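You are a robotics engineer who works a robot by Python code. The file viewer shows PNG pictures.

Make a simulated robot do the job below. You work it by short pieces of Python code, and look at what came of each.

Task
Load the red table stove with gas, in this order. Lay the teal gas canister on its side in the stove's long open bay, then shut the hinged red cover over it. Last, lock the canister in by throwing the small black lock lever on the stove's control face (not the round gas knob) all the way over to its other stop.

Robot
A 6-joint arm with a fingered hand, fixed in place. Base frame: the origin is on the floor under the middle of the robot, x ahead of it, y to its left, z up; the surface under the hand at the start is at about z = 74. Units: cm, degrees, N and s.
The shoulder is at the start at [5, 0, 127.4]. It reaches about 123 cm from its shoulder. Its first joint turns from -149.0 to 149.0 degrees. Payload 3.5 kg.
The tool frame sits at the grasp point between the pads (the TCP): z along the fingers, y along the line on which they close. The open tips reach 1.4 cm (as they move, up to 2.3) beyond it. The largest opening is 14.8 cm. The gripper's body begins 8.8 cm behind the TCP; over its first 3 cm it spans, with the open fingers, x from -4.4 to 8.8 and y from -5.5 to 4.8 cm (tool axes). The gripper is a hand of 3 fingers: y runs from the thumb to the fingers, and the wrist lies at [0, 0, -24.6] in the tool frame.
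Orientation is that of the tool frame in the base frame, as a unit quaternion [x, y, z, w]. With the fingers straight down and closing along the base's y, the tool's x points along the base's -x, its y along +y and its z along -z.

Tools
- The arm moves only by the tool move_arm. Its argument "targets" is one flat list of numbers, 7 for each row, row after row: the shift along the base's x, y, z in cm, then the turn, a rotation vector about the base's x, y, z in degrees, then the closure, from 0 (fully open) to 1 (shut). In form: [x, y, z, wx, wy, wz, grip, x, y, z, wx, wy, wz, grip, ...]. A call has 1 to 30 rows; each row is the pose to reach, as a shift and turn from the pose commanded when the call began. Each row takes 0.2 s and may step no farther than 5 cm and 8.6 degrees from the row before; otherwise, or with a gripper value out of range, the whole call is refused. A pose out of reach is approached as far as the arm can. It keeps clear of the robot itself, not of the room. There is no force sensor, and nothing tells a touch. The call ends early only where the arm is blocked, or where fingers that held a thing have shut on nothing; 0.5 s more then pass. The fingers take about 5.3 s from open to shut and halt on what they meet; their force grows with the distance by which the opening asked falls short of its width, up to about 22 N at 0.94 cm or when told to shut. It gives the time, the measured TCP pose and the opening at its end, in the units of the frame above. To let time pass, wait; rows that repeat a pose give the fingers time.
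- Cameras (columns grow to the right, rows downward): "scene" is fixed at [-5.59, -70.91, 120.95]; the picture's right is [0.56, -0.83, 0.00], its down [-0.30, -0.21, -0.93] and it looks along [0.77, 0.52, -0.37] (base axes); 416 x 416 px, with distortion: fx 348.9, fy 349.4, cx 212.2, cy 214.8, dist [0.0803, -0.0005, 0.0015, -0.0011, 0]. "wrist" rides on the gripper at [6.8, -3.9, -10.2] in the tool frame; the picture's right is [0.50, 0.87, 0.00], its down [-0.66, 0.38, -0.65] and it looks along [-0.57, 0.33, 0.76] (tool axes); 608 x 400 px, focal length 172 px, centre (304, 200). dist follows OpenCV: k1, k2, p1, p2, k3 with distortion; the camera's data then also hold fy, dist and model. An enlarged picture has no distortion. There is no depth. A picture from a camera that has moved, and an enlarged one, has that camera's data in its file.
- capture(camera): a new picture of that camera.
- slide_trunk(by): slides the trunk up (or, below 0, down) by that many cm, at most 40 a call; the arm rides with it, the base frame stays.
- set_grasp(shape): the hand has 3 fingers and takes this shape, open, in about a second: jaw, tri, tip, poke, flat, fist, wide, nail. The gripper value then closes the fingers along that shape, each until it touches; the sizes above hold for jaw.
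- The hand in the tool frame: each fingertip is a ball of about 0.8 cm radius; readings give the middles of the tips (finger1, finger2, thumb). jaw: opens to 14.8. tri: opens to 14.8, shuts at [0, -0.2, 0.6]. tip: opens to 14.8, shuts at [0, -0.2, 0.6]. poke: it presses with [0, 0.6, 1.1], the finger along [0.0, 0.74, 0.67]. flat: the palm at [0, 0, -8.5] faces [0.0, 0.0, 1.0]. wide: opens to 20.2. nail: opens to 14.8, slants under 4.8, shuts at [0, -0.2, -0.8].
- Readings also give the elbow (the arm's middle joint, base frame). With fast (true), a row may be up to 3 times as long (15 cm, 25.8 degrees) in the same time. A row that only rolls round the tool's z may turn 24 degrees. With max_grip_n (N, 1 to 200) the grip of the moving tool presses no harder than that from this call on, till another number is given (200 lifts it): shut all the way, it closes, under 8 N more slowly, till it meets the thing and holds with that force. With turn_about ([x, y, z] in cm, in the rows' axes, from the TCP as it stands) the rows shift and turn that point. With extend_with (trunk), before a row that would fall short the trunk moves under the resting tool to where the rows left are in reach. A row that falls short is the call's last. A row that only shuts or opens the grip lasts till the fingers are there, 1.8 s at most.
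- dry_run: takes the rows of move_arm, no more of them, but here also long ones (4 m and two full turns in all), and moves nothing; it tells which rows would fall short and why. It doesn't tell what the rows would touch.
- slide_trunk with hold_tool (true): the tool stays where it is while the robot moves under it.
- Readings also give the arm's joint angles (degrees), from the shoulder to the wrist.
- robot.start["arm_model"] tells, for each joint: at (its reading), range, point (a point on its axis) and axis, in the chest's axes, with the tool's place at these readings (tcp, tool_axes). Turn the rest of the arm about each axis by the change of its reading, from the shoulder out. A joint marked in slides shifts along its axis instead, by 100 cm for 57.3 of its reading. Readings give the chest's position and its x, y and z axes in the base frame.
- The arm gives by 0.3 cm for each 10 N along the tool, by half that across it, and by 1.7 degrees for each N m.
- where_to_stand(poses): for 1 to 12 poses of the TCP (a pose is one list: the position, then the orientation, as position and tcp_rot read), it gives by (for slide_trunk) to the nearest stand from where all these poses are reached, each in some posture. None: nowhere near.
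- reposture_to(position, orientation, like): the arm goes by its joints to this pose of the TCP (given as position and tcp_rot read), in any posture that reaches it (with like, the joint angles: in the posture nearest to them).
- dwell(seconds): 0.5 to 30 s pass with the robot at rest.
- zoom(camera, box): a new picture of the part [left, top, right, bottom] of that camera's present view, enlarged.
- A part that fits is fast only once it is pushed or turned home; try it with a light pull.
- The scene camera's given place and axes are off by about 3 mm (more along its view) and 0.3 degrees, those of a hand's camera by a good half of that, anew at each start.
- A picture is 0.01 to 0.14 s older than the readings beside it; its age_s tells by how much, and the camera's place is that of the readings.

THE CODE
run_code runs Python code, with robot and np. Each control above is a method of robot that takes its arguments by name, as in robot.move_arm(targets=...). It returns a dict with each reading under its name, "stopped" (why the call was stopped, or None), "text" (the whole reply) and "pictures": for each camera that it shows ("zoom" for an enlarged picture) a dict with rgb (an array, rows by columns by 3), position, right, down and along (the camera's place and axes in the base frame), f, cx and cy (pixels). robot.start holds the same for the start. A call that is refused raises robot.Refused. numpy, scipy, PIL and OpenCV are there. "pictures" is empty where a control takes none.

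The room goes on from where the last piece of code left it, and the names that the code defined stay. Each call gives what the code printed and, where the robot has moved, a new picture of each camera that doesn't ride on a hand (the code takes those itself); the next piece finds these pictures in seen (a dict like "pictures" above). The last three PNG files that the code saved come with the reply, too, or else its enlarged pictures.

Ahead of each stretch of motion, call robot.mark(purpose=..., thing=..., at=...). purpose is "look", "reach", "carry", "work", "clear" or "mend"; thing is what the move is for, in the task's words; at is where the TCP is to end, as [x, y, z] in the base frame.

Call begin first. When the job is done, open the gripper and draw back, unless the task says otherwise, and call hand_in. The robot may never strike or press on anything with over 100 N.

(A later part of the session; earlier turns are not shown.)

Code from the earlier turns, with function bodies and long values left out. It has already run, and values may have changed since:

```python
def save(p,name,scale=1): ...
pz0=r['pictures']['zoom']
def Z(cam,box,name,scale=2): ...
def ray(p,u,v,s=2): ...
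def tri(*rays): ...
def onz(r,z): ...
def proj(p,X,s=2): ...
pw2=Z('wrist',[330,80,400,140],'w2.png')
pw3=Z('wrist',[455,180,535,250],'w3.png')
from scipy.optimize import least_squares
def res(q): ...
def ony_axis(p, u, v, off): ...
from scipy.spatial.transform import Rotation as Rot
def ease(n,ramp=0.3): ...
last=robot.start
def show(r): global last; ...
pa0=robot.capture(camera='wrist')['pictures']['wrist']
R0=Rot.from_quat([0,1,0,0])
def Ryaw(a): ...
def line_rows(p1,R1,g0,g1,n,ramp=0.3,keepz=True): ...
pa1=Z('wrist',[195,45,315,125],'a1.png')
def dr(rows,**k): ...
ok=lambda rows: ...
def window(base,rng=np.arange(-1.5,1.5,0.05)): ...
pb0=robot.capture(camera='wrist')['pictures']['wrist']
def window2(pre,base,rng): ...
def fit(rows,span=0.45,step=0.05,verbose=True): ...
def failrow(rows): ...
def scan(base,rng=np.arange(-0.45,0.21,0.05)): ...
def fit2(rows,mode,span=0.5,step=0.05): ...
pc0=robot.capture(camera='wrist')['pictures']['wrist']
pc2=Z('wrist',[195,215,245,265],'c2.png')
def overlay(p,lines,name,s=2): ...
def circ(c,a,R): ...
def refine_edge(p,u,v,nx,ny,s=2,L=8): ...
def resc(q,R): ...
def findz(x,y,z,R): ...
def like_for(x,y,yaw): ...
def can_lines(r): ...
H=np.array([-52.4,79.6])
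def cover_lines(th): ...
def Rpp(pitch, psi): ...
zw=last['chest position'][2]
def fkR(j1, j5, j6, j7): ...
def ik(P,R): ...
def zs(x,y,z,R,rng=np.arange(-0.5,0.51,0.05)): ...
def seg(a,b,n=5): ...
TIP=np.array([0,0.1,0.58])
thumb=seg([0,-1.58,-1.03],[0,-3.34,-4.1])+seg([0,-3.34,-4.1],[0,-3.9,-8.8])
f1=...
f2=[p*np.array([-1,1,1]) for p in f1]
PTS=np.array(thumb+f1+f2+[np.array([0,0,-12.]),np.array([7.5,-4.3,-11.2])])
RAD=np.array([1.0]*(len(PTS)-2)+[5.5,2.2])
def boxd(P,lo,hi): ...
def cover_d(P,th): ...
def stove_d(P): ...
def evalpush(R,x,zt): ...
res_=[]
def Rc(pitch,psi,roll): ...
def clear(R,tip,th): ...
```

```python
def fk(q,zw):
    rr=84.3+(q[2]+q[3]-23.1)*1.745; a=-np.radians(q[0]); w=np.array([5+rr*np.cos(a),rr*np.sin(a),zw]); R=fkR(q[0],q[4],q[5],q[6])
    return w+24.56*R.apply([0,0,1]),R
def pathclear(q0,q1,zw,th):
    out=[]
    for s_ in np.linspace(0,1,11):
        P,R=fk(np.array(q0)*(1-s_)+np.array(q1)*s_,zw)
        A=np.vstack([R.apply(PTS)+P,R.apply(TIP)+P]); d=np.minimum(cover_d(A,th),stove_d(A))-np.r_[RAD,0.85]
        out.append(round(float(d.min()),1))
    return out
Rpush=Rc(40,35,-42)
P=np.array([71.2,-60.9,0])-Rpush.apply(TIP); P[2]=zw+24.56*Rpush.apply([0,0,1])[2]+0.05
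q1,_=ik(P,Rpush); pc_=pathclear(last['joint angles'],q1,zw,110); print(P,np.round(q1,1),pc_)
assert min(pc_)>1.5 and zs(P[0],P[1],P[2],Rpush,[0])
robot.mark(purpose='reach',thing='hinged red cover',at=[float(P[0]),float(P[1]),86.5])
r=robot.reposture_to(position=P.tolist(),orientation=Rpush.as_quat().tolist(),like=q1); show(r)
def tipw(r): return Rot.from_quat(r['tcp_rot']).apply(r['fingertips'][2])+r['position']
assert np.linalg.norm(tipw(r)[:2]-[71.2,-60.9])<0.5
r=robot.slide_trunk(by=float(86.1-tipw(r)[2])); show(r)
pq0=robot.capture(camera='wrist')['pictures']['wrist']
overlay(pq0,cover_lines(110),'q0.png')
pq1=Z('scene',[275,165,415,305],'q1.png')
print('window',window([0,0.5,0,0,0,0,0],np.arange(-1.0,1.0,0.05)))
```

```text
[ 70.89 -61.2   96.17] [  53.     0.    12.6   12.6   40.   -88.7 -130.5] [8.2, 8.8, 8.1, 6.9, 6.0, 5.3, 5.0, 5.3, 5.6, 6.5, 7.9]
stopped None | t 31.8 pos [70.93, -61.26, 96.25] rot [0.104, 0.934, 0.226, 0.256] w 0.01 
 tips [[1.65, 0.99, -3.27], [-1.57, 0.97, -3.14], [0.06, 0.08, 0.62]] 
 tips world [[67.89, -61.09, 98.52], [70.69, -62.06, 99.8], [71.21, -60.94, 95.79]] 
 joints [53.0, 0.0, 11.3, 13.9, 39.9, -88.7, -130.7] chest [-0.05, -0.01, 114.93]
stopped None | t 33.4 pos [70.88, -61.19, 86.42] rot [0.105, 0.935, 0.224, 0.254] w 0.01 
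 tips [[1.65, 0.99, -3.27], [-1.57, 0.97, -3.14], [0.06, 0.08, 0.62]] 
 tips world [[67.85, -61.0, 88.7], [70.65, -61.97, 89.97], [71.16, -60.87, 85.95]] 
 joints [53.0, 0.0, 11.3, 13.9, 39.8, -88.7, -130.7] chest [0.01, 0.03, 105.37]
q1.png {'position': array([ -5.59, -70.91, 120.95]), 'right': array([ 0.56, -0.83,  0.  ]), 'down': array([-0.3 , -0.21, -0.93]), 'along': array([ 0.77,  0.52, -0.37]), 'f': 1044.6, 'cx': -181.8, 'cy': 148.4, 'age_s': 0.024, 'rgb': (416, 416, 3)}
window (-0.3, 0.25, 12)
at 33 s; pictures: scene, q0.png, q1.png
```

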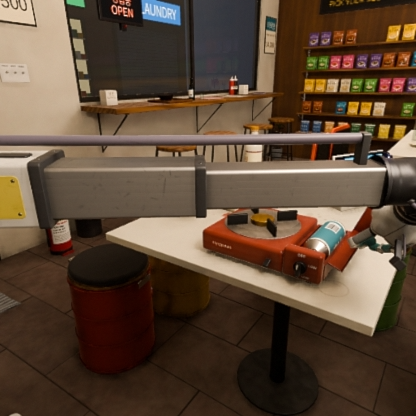

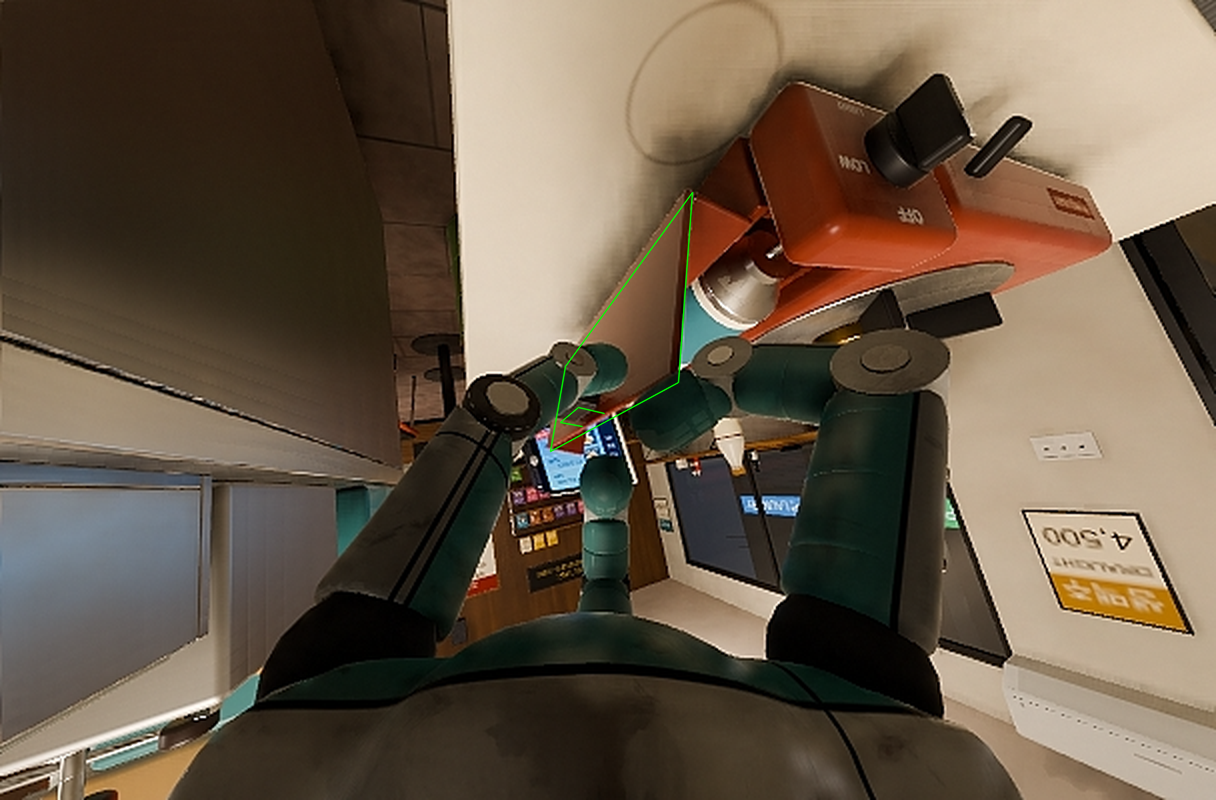

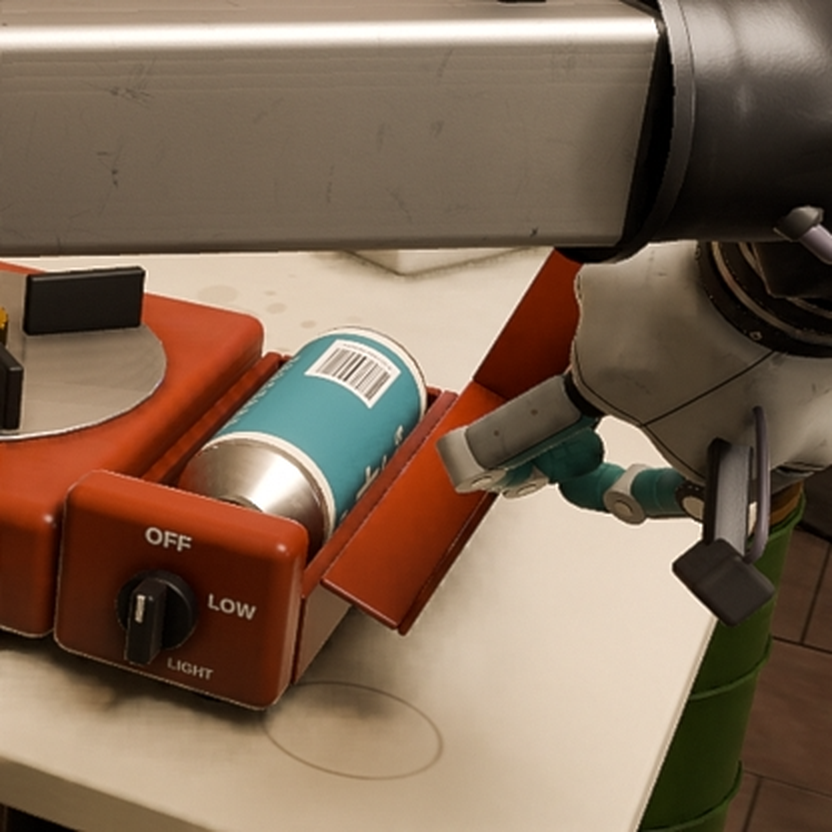

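```python
pq2=Z('wrist',[420,25,540,110],'q2.png')
robot.mark(purpose='work',thing='hinged red cover',at=[70.9,-50.7,86.4])
rows=[]
for s_ in ease(6,0.25): rows+=[0,10.5*s_,0,0,0,0,0]
r=robot.move_arm(targets=[float(v) for v in rows]); show(r); print([l for l in r['text'].split('\n') if 'reach' in l])
pr0=robot.capture(camera='wrist')['pictures']['wrist']
overlay(pr0,cover_lines(35),'r0.png')
pr1=Z('scene',[275,175,395,295],'r1.png')
```

```text
q2.png {'position': array([ 59.53, -66.38,  89.57]), 'right': array([-0.35,  0.91,  0.2 ]), 'down': array([ 0.24, -0.11,  0.96]), 'along': array([ 0.9 ,  0.39, -0.18]), 'f': 811.3, 'cx': -524.2, 'cy': 823.5, 'age_s': 0.028, 'rgb': (400, 608, 3)}
stopped None | t 35.1 pos [70.76, -50.65, 86.46] rot [0.105, 0.935, 0.224, 0.254] w 0.01 
 tips [[1.65, 0.99, -3.27], [-1.57, 0.97, -3.14], [0.04, -0.04, 0.61]] 
 tips world [[67.73, -50.46, 88.74], [70.53, -51.43, 90.01], [71.04, -50.45, 85.95]] 
 joints [48.5, 0.0, 8.9, 11.5, 39.5, -85.8, -127.2] chest [0.01, 0.03, 105.37]
[]
r1.png {'position': array([ -5.59, -70.91, 120.95]), 'right': array([ 0.56, -0.83,  0.  ]), 'down': array([-0.3 , -0.21, -0.93]), 'along': array([ 0.77,  0.52, -0.37]), 'f': 1218.5, 'cx': -214.0, 'cy': 138.4, 'age_s': 0.041, 'rgb': (416, 416, 3)}
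at 35 s; pictures: scene, q2.png, r0.png, r1.png
```

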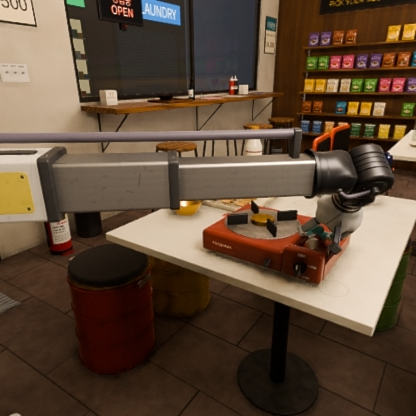

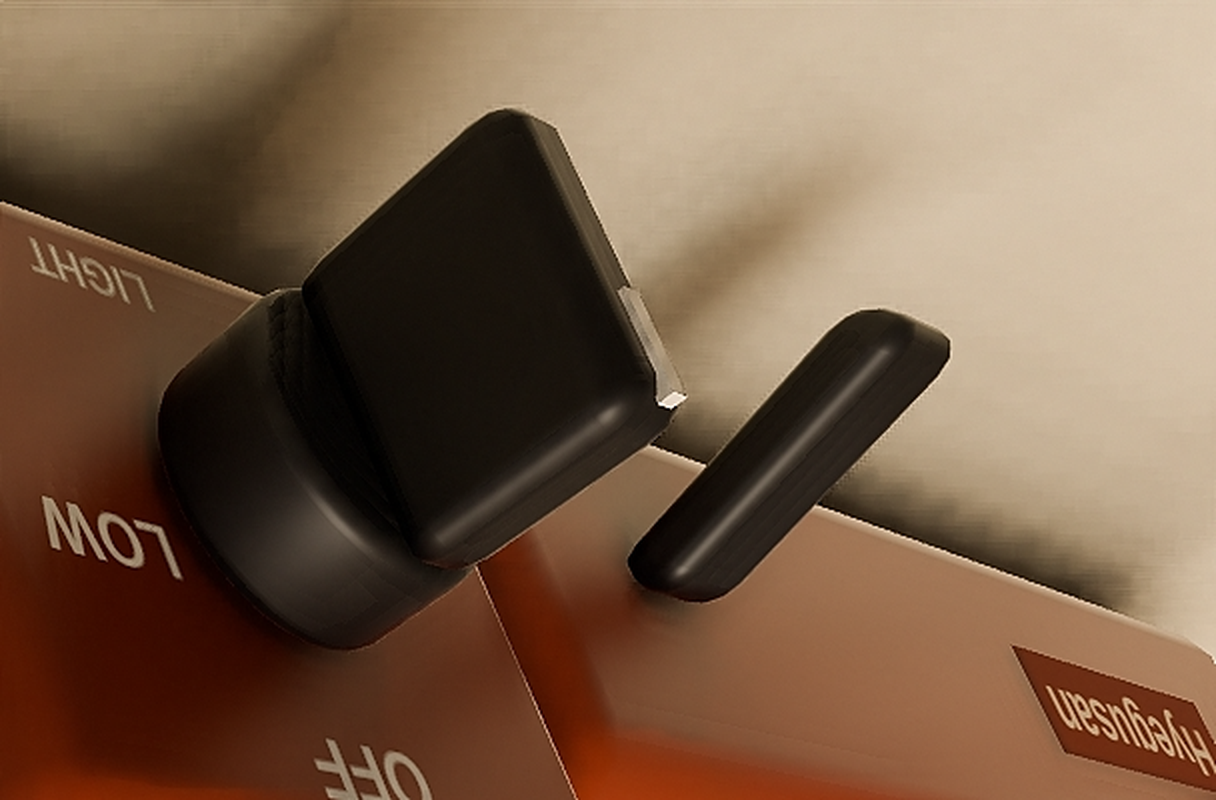

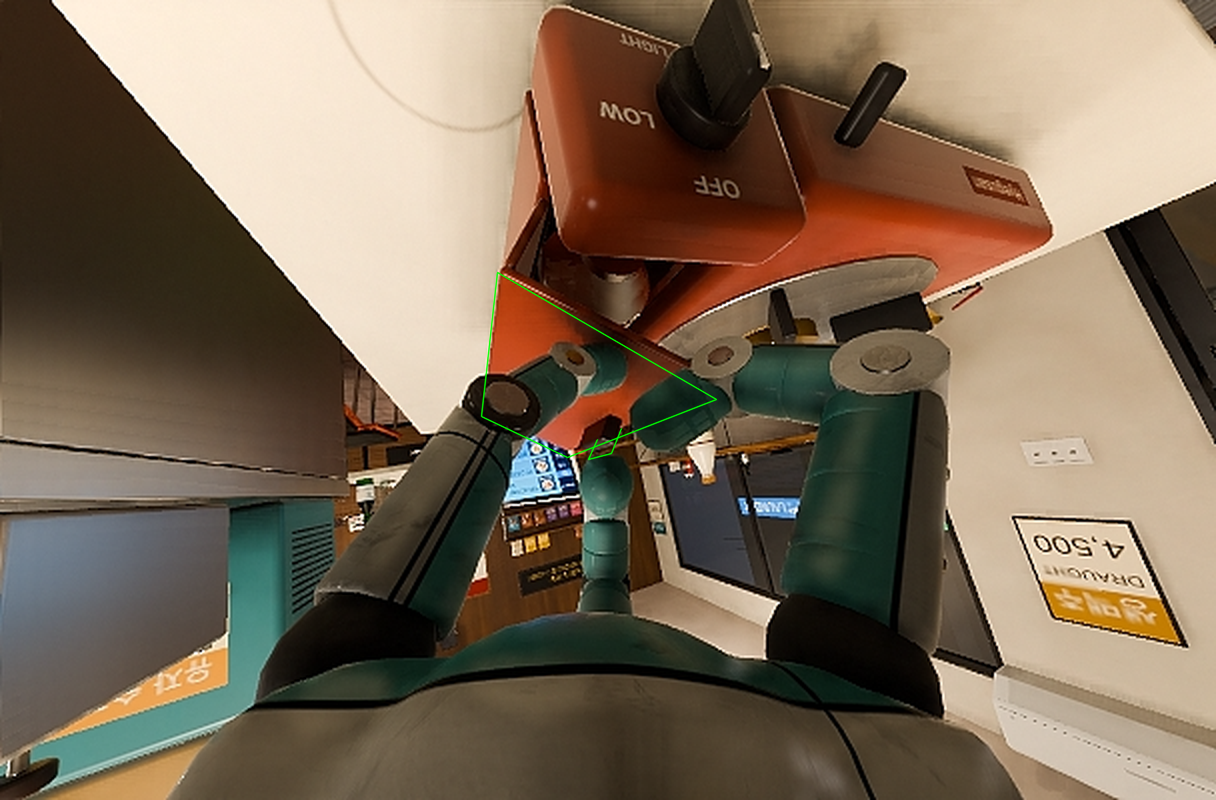

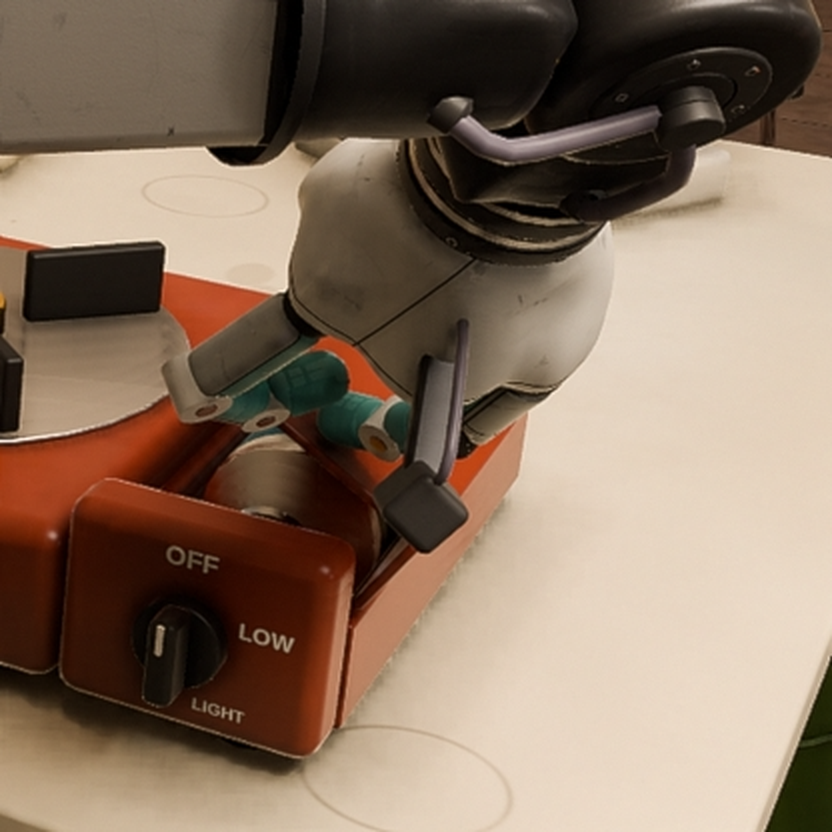

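```python
from scipy.optimize import brentq
def tipdrop(R): return (24.56*R.apply([0,0,1])+R.apply(TIP))[2]
def pose_for(tip_xy,dz_tip,Rfun,p0):
    # pitch that moves the thumb tip by dz_tip with the wrist height fixed
    p=brentq(lambda p: tipdrop(Rfun(p))-tipdrop(Rfun(p0))-dz_tip,10,80); return p
Rf=lambda p: Rc(p,35,-42)
t0_=tipw(last); rows=[]
for s_ in ease(4,0.3):
    dtip=np.array([0.3*s_,4.2*s_,-1.95*(0.55*s_+0.45*s_**2)])
    p=pose_for(None,dtip[2],Rf,40); R=Rf(p)
    dP=dtip-R.apply(TIP)+Rpush.apply(TIP)
    rows+=[*dP,*(R*Rpush.inv()).as_rotvec(degrees=True),0]
print(np.reshape(rows,(-1,7)),p,dr(rows)); p_now=p
robot.mark(purpose='work',thing='hinged red cover',at=(np.array(last['position'])+dP).tolist())
r=robot.move_arm(targets=[float(v) for v in rows]); show(r); print([l for l in r['text'].split('\n') if 'reach' in l])
ps0=robot.capture(camera='wrist')['pictures']['wrist']
overlay(ps0,cover_lines(0),'s0.png')
ps1=Z('scene',[275,195,375,295],'s1.png')
```

```text
[[ 0.06  0.8  -0.23 -0.48  0.68  0.    0.  ]
 [ 0.17  2.11 -0.74 -1.58  2.25  0.    0.  ]
 [ 0.28  3.43 -1.41 -3.11  4.44  0.    0.  ]
 [ 0.35  4.23 -1.9  -4.3   6.14  0.    0.  ]] 32.50989081208916 every row is in reach
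stopped None | t 36.3 pos [71.16, -46.54, 84.53] rot [0.106, 0.954, 0.186, 0.211] w 0.01 
 tips [[1.65, 0.99, -3.27], [-1.57, 0.97, -3.14], [0.04, -0.04, 0.61]] 
 tips world [[68.37, -46.19, 87.08], [71.29, -47.07, 88.13], [71.39, -46.38, 83.99]] 
 joints [44.4, 0.0, 8.3, 10.8, 32.2, -84.4, -123.2] chest [-0.03, 0.12, 105.24]
[]
s1.png {'position': array([ -5.59, -70.91, 120.95]), 'right': array([ 0.56, -0.83,  0.  ]), 'down': array([-0.3 , -0.21, -0.93]), 'along': array([ 0.77,  0.52, -0.37]), 'f': 1463.0, 'cx': -259.0, 'cy': 82.7, 'age_s': 0.037, 'rgb': (416, 416, 3)}
at 36 s; pictures: scene, s0.png, s1.png
```

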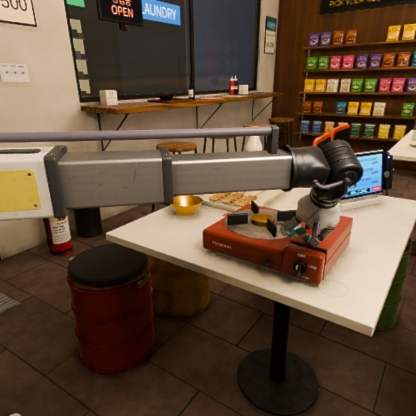

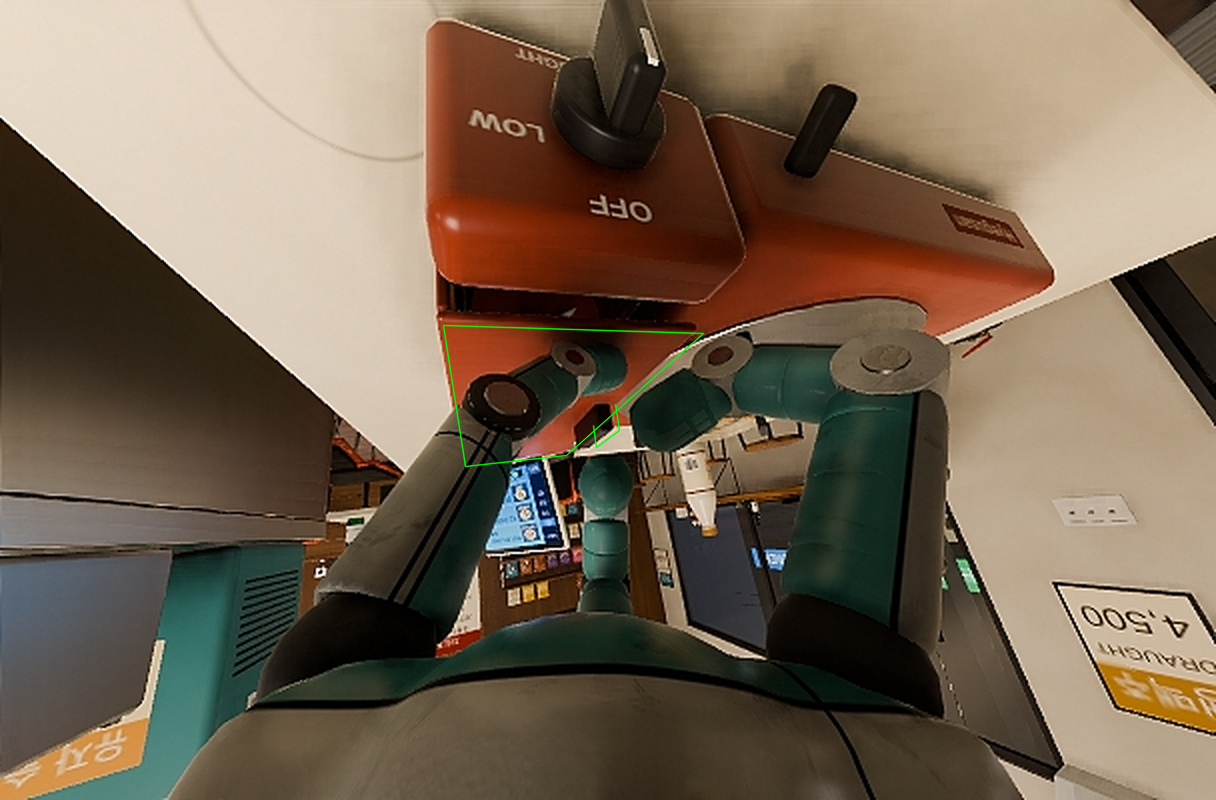

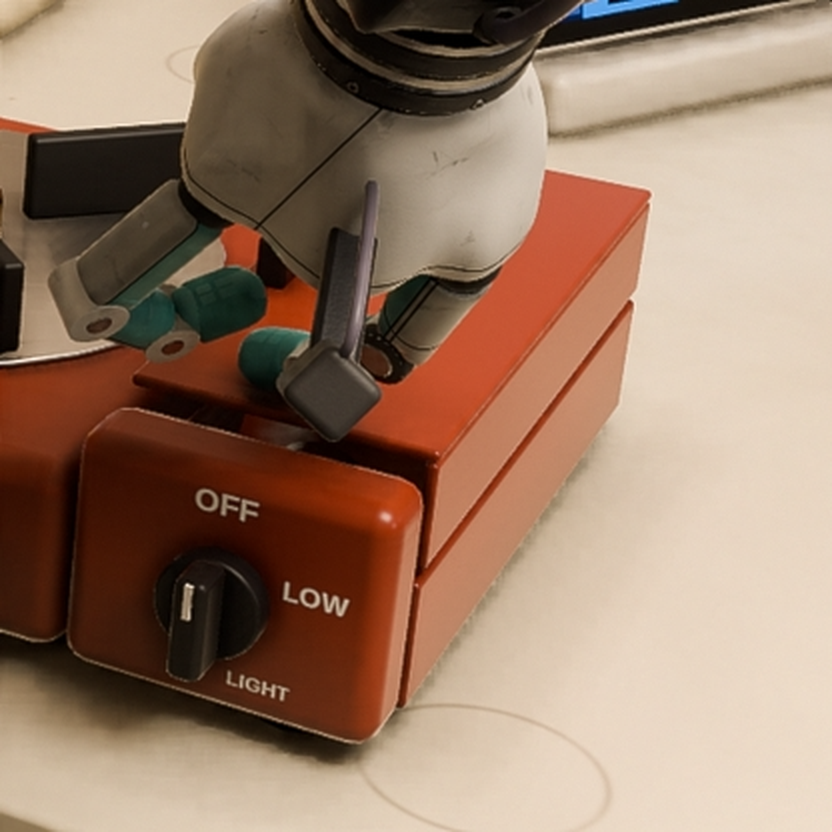

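```python
def onx(r,x):
    o,d=r; return o+d*(x-o[0])/d[0]
def ony(r,y):
    o,d=r; return o+d*(y-o[1])/d[1]
a=onx(ray(ps1,134,376),69.8); b=onx(ray(ps1,438,452),69.8); print(a,b,np.degrees(np.arctan2(a[2]-b[2],a[1]-b[1])))
a=onx(ray(ps1,132,408),69.2); b=onx(ray(ps1,402,478),69.2); print('block',a,b,np.degrees(np.arctan2(a[2]-b[2],a[1]-b[1])))
ps2=Z('wrist',[205,115,375,215],'s2.png')
ps3=Z('wrist',[370,30,460,100],'s3.png')
```

```text
[ 69.8  -42.89  83.42] [ 69.8  -51.87  83.5 ] -0.5310909264487611
block [ 69.2  -43.14  82.68] [ 69.2  -51.14  82.73] -0.3514460401013032
s2.png {'position': array([ 60.2 , -51.46,  89.14]), 'right': array([-0.34,  0.93,  0.17]), 'down': array([ 0.34, -0.04,  0.94]), 'along': array([ 0.88,  0.37, -0.3 ]), 'f': 616.6, 'cx': 354.1, 'cy': 325.2, 'age_s': 0.042, 'rgb': (400, 608, 3)}
s3.png {'position': array([ 60.2 , -51.46,  89.14]), 'right': array([-0.34,  0.93,  0.17]), 'down': array([ 0.34, -0.04,  0.94]), 'along': array([ 0.88,  0.37, -0.3 ]), 'f': 985.2, 'cx': -330.3, 'cy': 971.4, 'age_s': 0.042, 'rgb': (400, 608, 3)}
at 36 s; pictures: s2.png, s3.png
```

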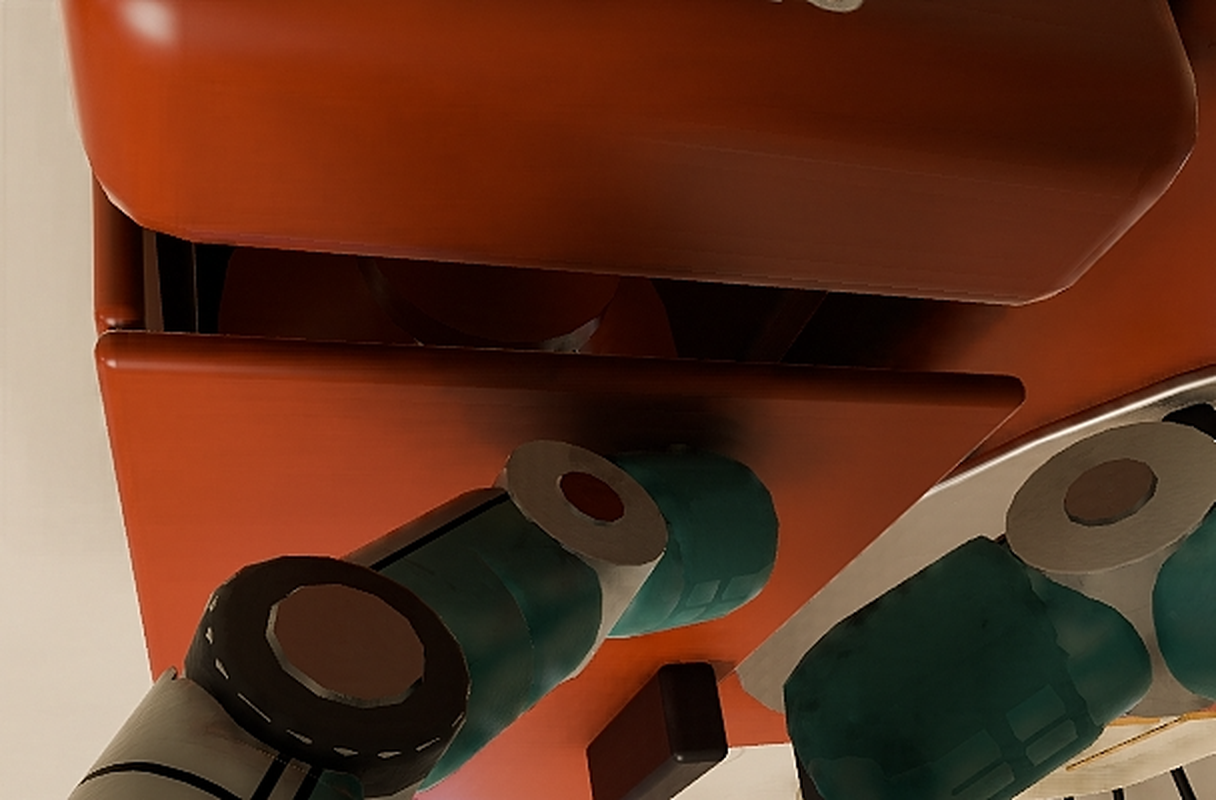

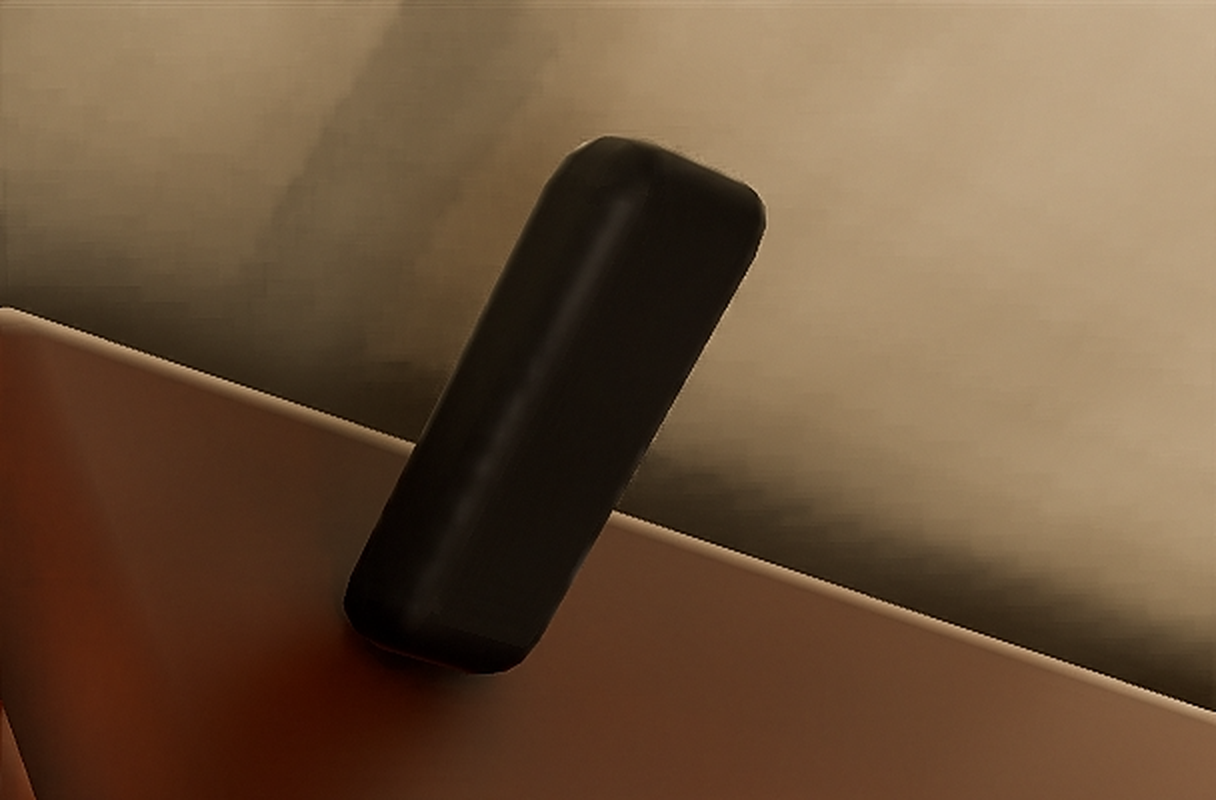

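```python
SIL=[(pq2,[(628,565),(635,548),(706,466),(780,385),(845,320),(880,309),(915,318),(948,340),(946,365),(880,440),(819,504),(740,583),(715,599),(680,600),(645,587)]),
(ps3,[(344,605),(380,515),(416,445),(480,315),(547,187),(570,153),(610,137),(650,141),(700,160),(750,184),(766,215),(757,250),(690,375),(612,512),(545,635),(520,668),(480,673),(420,661),(365,642)]),
(pa1,[(945,172),(980,170),(1015,178),(1023,200),(1019,280),(1013,350),(1000,361),(970,358),(938,352),(931,330),(934,260),(938,190)]),
(pw2,[(717,607),(760,535),(805,461),(828,454),(860,474),(882,497),(880,515),(840,585),(800,650),(780,657),(745,638)]),
(pc2,[(524,272),(535,245),(556,232),(600,262),(640,297),(622,343),(607,348),(565,315)])]
def lever_res(q,S=SIL):
    b=q[:3]; al,L,W,T=q[3:7]; rho=0.22
    A=np.array([[-np.cos(al),0,np.sin(al)],[0,1,0],[np.sin(al),0,np.cos(al)]]); out=[]
    for p,pts in S:
        for u,v in pts:
            o,d=ray(p,u,v); t=(b-o)@d+np.linspace(-4,4,801)
            Q=(o+t[:,None]*d-b)@A.T
            out.append(boxd(Q,[rho,-W/2+rho,-T/2+rho],[L-rho,W/2-rho,T/2-rho]).min()-rho)
    return out
s=least_squares(lever_res,[66.5,-39.1,78,-0.38,2.7,1.4,0.7],diff_step=1e-4); LV=s.x; print(LV,np.degrees(LV[3]),np.std(s.fun))
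print('table corner',*tri(ray(pw3,905,207),ray(pc0,539,30),ray(pa0,1189,133)))
print('table corner 2',*tri(ray(pa0,246,9),ray(pb0,191,104)), *tri(ray(pa0,246,9),ray(pb0,191,104),ray(pz0,362,382,1)))
print('OFF O',*tri(ray(ps0,637,211),ray(pr0,730,190),ray(pq2,400,778)))
print('table front edge',onz(ray(pc2,380,60),74.05),onz(ray(pc2,245,505),74.05),onz(ray(pw2,900,37),74.05),onz(ray(ps0,1170,47),74.05))
```

```text
[ 66.53 -39.12  78.03  -0.44   2.56   1.37   0.72] -25.267246204926515 0.05562591157615315
table corner [60.06 14.89 74.01] [0.06, 0.09, 0.04]
table corner 2 [ 59.72 -65.14  73.78] [0.05, 0.05] [ 59.76 -64.88  74.12] [0.06, 0.06, 0.04]
OFF O [ 66.52 -46.91  81.55] [0.07, 0.1, 0.05]
table front edge [ 59.93 -38.7   74.05] [ 59.94 -57.09  74.05] [ 59.72 -41.33  74.05] [ 59.92 -22.18  74.05]
at 36 s; pictures: none, as the robot has not moved
```

```python
zw=last['chest position'][2]
for pl in [35,37,39]:
    Rl=Rc(pl,0,0)
    P=np.array([62.5,-39.12,0])-Rl.apply(TIP); P[2]=zw+24.56*Rl.apply([0,0,1])[2]
    q1,_=ik(P,Rl); print(pl,P,np.round(q1,1),pathclear(last['joint angles'],q1,zw,0),zs(P[0],P[1],P[2],Rl,np.arange(-0.2,0.31,0.05)))
    print('  low',clear(Rl,[62.5,-39.12,75.4],0),clear(Rl,[64.6,-39.12,75.4],0),clear(Rl,[64.6,-39.12,77.7],0),Rl.apply([0,0.74,0.67]))
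```

```text
35 [ 62.09 -39.12  85.12] [ 42.3   0.    4.1   4.1  25.2 -64.9 -48. ] [-0.0, -0.1, -0.2, -0.1, -0.1, 0.0, 0.5, 1.4, 2.5, 3.6, 4.4] [-0.1, -0.05, -0.0, 0.05, 0.1, 0.15, 0.2]
  low (0.66, 0) (-0.18, 30) (1.29, 12) [ 0.99  0.   -0.12]
37 [ 62.07 -39.12  85.63] [ 42.8   0.    3.9   3.9  27.1 -63.8 -49.2] [-0.0, -0.1, -0.1, 0.1, 0.1, 0.3, 0.7, 1.6, 2.6, 3.8, 4.8] [-0.1, -0.05, -0.0, 0.05, 0.1, 0.15, 0.2]
  low (0.57, 0) (-0.2, 30) (1.35, 28) [ 0.99  0.   -0.09]
39 [ 62.06 -39.12  86.15] [ 43.2   0.    3.8   3.8  29.  -62.7 -50.4] [-0.0, -0.0, 0.0, 0.2, 0.3, 0.5, 1.0, 1.8, 2.8, 4.0, 5.1] [-0.1, -0.05, -0.0, 0.05, 0.1, 0.15, 0.2]
  low (0.49, 0) (-0.18, 30) (1.33, 28) [ 1.    0.   -0.05]
at 36 s; pictures: scene
```

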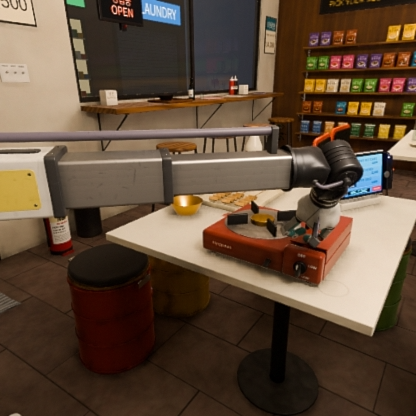

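```python
robot.mark(purpose='clear',thing='hinged red cover',at=[71.2,-46.5,85.8])
r=robot.slide_trunk(by=1.3); show(r)
zw=r['position'][2]-24.56*Rot.from_quat(r['tcp_rot']).apply([0,0,1])[2]
Rl=Rc(34,-7,0)
P=np.array([62.4,-39.12,0])-Rl.apply(TIP); P[2]=zw+24.56*Rl.apply([0,0,1])[2]
g=zs(P[0],P[1],P[2],Rl,np.arange(-0.4,0.41,0.05)); print(g); P[2]+=np.mean(g)
q1,_=ik(P,Rl); pc_=pathclear(last['joint angles'],q1,zw,0); print(P,pc_,clear(Rl,[64.6,-39.12,75.4],0))
assert min(pc_)>0.6
robot.mark(purpose='reach',thing='small black lock lever',at=[64.2,-39.1,75.85])
r=robot.reposture_to(position=P.tolist(),orientation=Rl.as_quat().tolist(),like=q1); show(r)
assert np.linalg.norm(tipw(r)[:2]-[62.4,-39.12])<0.5
pt_=robot.capture(camera='wrist')['pictures']['wrist']
r=robot.slide_trunk(by=float(75.45-tipw(r)[2])); show(r)
def lever_lines(al):
    al=np.radians(al); A=np.array([[-np.cos(al),0,np.sin(al)],[0,1,0],[np.sin(al),0,np.cos(al)]]); L,W,T=LV[4:7]
    return [[LV[:3]+np.array(v)@A for v in [(0,w,-T/2),(L,w,-T/2),(L,w,T/2),(0,w,T/2),(0,w,-T/2)]] for w in (-W/2,W/2)]
pt0=robot.capture(camera='wrist')['pictures']['wrist']
overlay(pt0,lever_lines(-25)+cover_lines(0),'t0.png')
pt1=Z('wrist',[240,130,400,235],'t1.png'); overlay(pt1,lever_lines(-25)+[circ(tipw(r),[0,1,0],0.8)],'t1.png')
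pt2=Z('scene',[220,190,360,330],'t2.png')
```

```text
stopped None | t 37.0 pos [71.18, -46.54, 85.83] rot [0.107, 0.954, 0.186, 0.21] w 0.01 
 tips [[1.65, 0.99, -3.27], [-1.57, 0.97, -3.14], [0.04, -0.04, 0.61]] 
 tips world [[68.4, -46.19, 88.39], [71.32, -47.08, 89.43], [71.41, -46.38, 85.29]] 
 joints [44.4, 0.0, 8.3, 10.9, 32.1, -84.5, -123.2] chest [0.05, 0.03, 106.55]
[-0.1, -0.05, -0.0, 0.05, 0.1, 0.15, 0.2, 0.25]
[ 62.   -39.07  86.24] [1.2, 1.1, 0.9, 1.0, 0.9, 0.9, 1.2, 2.0, 2.9, 4.0, 5.2] (-0.01, 30)
stopped None | t 39.6 pos [62.12, -39.1, 86.15] rot [0.715, 0.634, 0.196, 0.221] w 0.01 
 tips [[1.65, 0.99, -3.27], [-1.57, 0.97, -3.14], [0.04, -0.04, 0.61]] 
 tips world [[61.3, -37.34, 89.41], [60.97, -40.54, 89.29], [62.43, -39.1, 85.62]] 
 joints [40.8, 0.0, 2.6, 5.0, 20.8, -62.1, -39.1] chest [0.07, -0.06, 106.48]
stopped None | t 41.3 pos [61.97, -39.03, 76.09] rot [0.717, 0.633, 0.193, 0.218] w 0.01 
 tips [[1.65, 0.99, -3.27], [-1.57, 0.97, -3.14], [0.04, -0.04, 0.61]] 
 tips world [[61.18, -37.27, 79.36], [60.84, -40.47, 79.24], [62.28, -39.03, 75.56]] 
 joints [40.8, 0.0, 2.6, 5.0, 20.6, -62.3, -38.9] chest [0.01, -0.01, 96.49]
t1.png {'position': array([ 53.92, -31.34,  82.44]), 'right': array([0.77, 0.41, 0.48]), 'down': array([-0.13, -0.64,  0.75]), 'along': array([ 0.62, -0.65, -0.44]), 'f': 655.2, 'cx': 243.2, 'cy': 266.5, 'age_s': 0.038, 'rgb': (400, 608, 3)}
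t2.png {'position': array([ -5.59, -70.91, 120.95]), 'right': array([ 0.56, -0.83,  0.  ]), 'down': array([-0.3 , -0.21, -0.93]), 'along': array([ 0.77,  0.52, -0.37]), 'f': 1046.5, 'cx': -22.7, 'cy': 74.1, 'age_s': 0.033, 'rgb': (416, 416, 3)}
at 41 s; pictures: scene, t0.png, t1.png, t2.png
```

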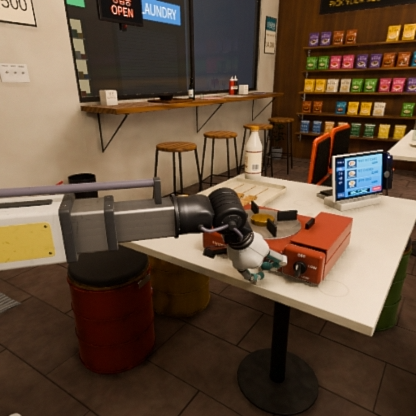

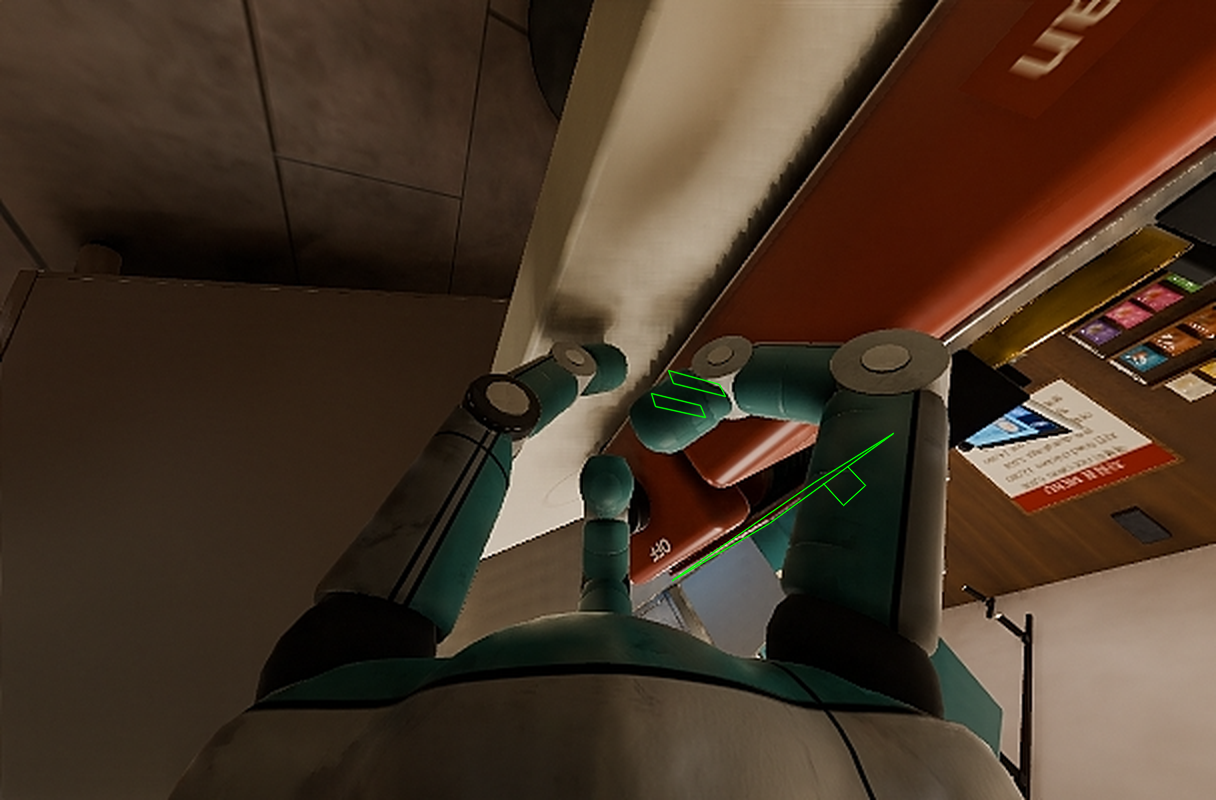

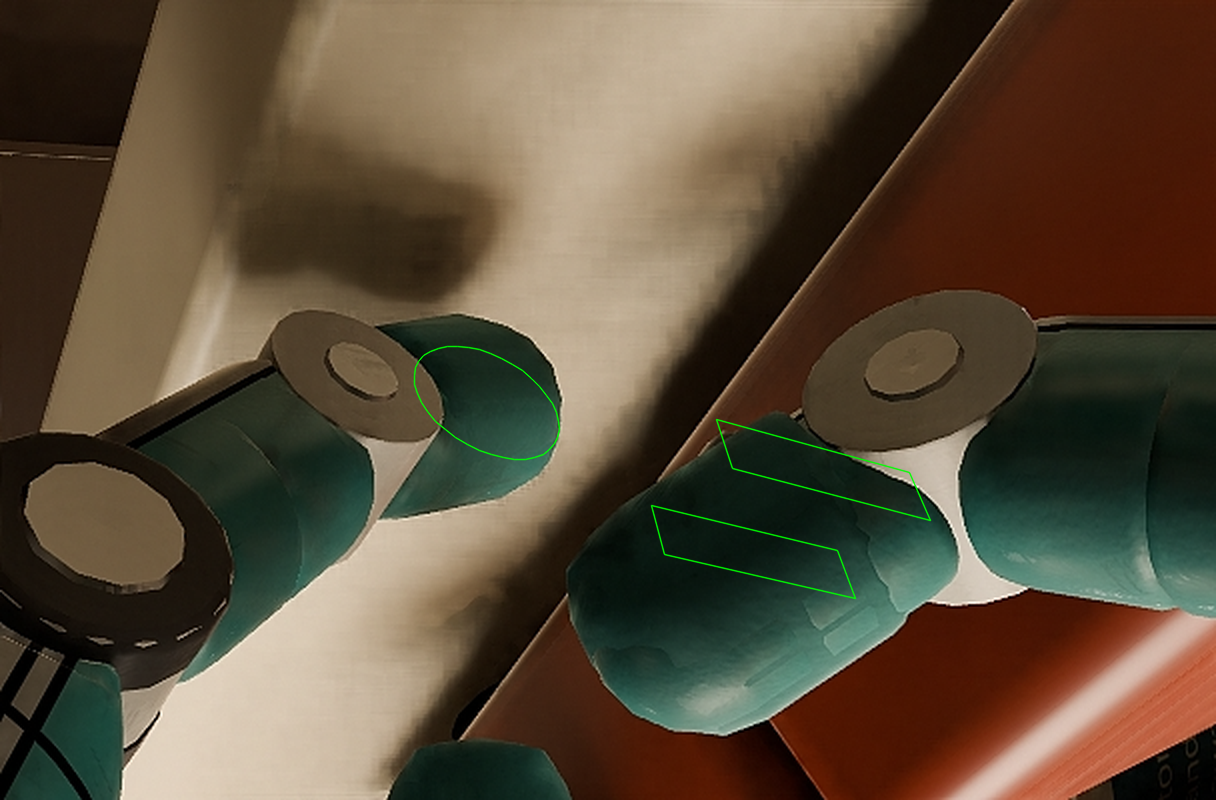

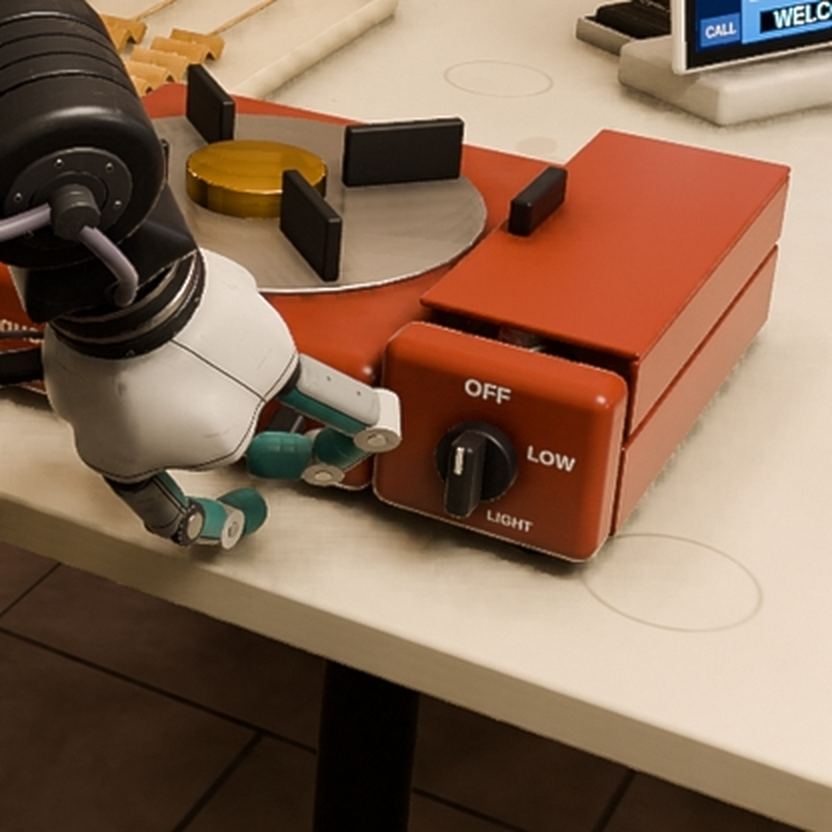

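```python
robot.mark(purpose='reach',thing='small black lock lever',at=[64.35,-39.1,76.05])
rows=[1.2,-0.04,0,0,0,0,0, 2.4,-0.08,0,0,0,0,0]
print(dr(rows))
r=robot.move_arm(targets=rows); show(r); print([l for l in r['text'].split('\n') if 'reach' in l])
if abs(tipw(r)[0]-64.68)<0.3 and abs(tipw(r)[1]+39.12)<0.35:
    robot.mark(purpose='work',thing='small black lock lever',at=[64.35,-39.1,78.2])
    r=robot.slide_trunk(by=float(77.55-tipw(r)[2])); show(r)
pu0=robot.capture(camera='wrist')['pictures']['wrist']
overlay(pu0,lever_lines(25)+cover_lines(0),'u0.png')
pu1=Z('wrist',[240,130,400,235],'u1.png'); overlay(pu1,lever_lines(25)+[circ(tipw(r),[0,1,0],0.8)],'u1.png')
pu2=Z('scene',[245,230,315,300],'u2.png')
```

```text
every row is in reach
stopped None | t 42.2 pos [64.45, -39.11, 76.05] rot [0.717, 0.634, 0.193, 0.218] w 0.01 
 tips [[1.65, 0.99, -3.27], [-1.57, 0.97, -3.14], [0.04, -0.04, 0.61]] 
 tips world [[63.66, -37.35, 79.32], [63.32, -40.55, 79.2], [64.76, -39.11, 75.52]] 
 joints [39.2, 0.0, 3.2, 5.5, 19.7, -61.8, -37.3] chest [0.01, -0.01, 96.49]
[]
stopped None | t 43.1 pos [64.41, -39.07, 78.02] rot [0.716, 0.634, 0.193, 0.218] w 0.01 
 tips [[1.65, 0.99, -3.27], [-1.57, 0.97, -3.14], [0.04, -0.04, 0.61]] 
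 tips world [[63.62, -37.31, 81.29], [63.28, -40.51, 81.17], [64.72, -39.07, 77.49]] 
 joints [39.3, 0.0, 3.1, 5.5, 19.8, -61.8, -37.4] chest [0.05, 0.13, 98.54]
u1.png {'position': array([ 56.34, -31.19,  84.36]), 'right': array([0.77, 0.41, 0.48]), 'down': array([-0.13, -0.64,  0.75]), 'along': array([ 0.62, -0.65, -0.45]), 'f': 655.2, 'cx': 243.2, 'cy': 266.5, 'age_s': 0.021, 'rgb': (400, 608, 3)}
u2.png {'position': array([ -5.59, -70.91, 120.95]), 'right': array([ 0.56, -0.83,  0.  ]), 'down': array([-0.3 , -0.21, -0.93]), 'along': array([ 0.77,  0.52, -0.37]), 'f': 2085.6, 'cx': -195.1, 'cy': -89.9, 'age_s': 0.017, 'rgb': (416, 416, 3)}
at 43 s; pictures: scene, u0.png, u1.png, u2.png
```

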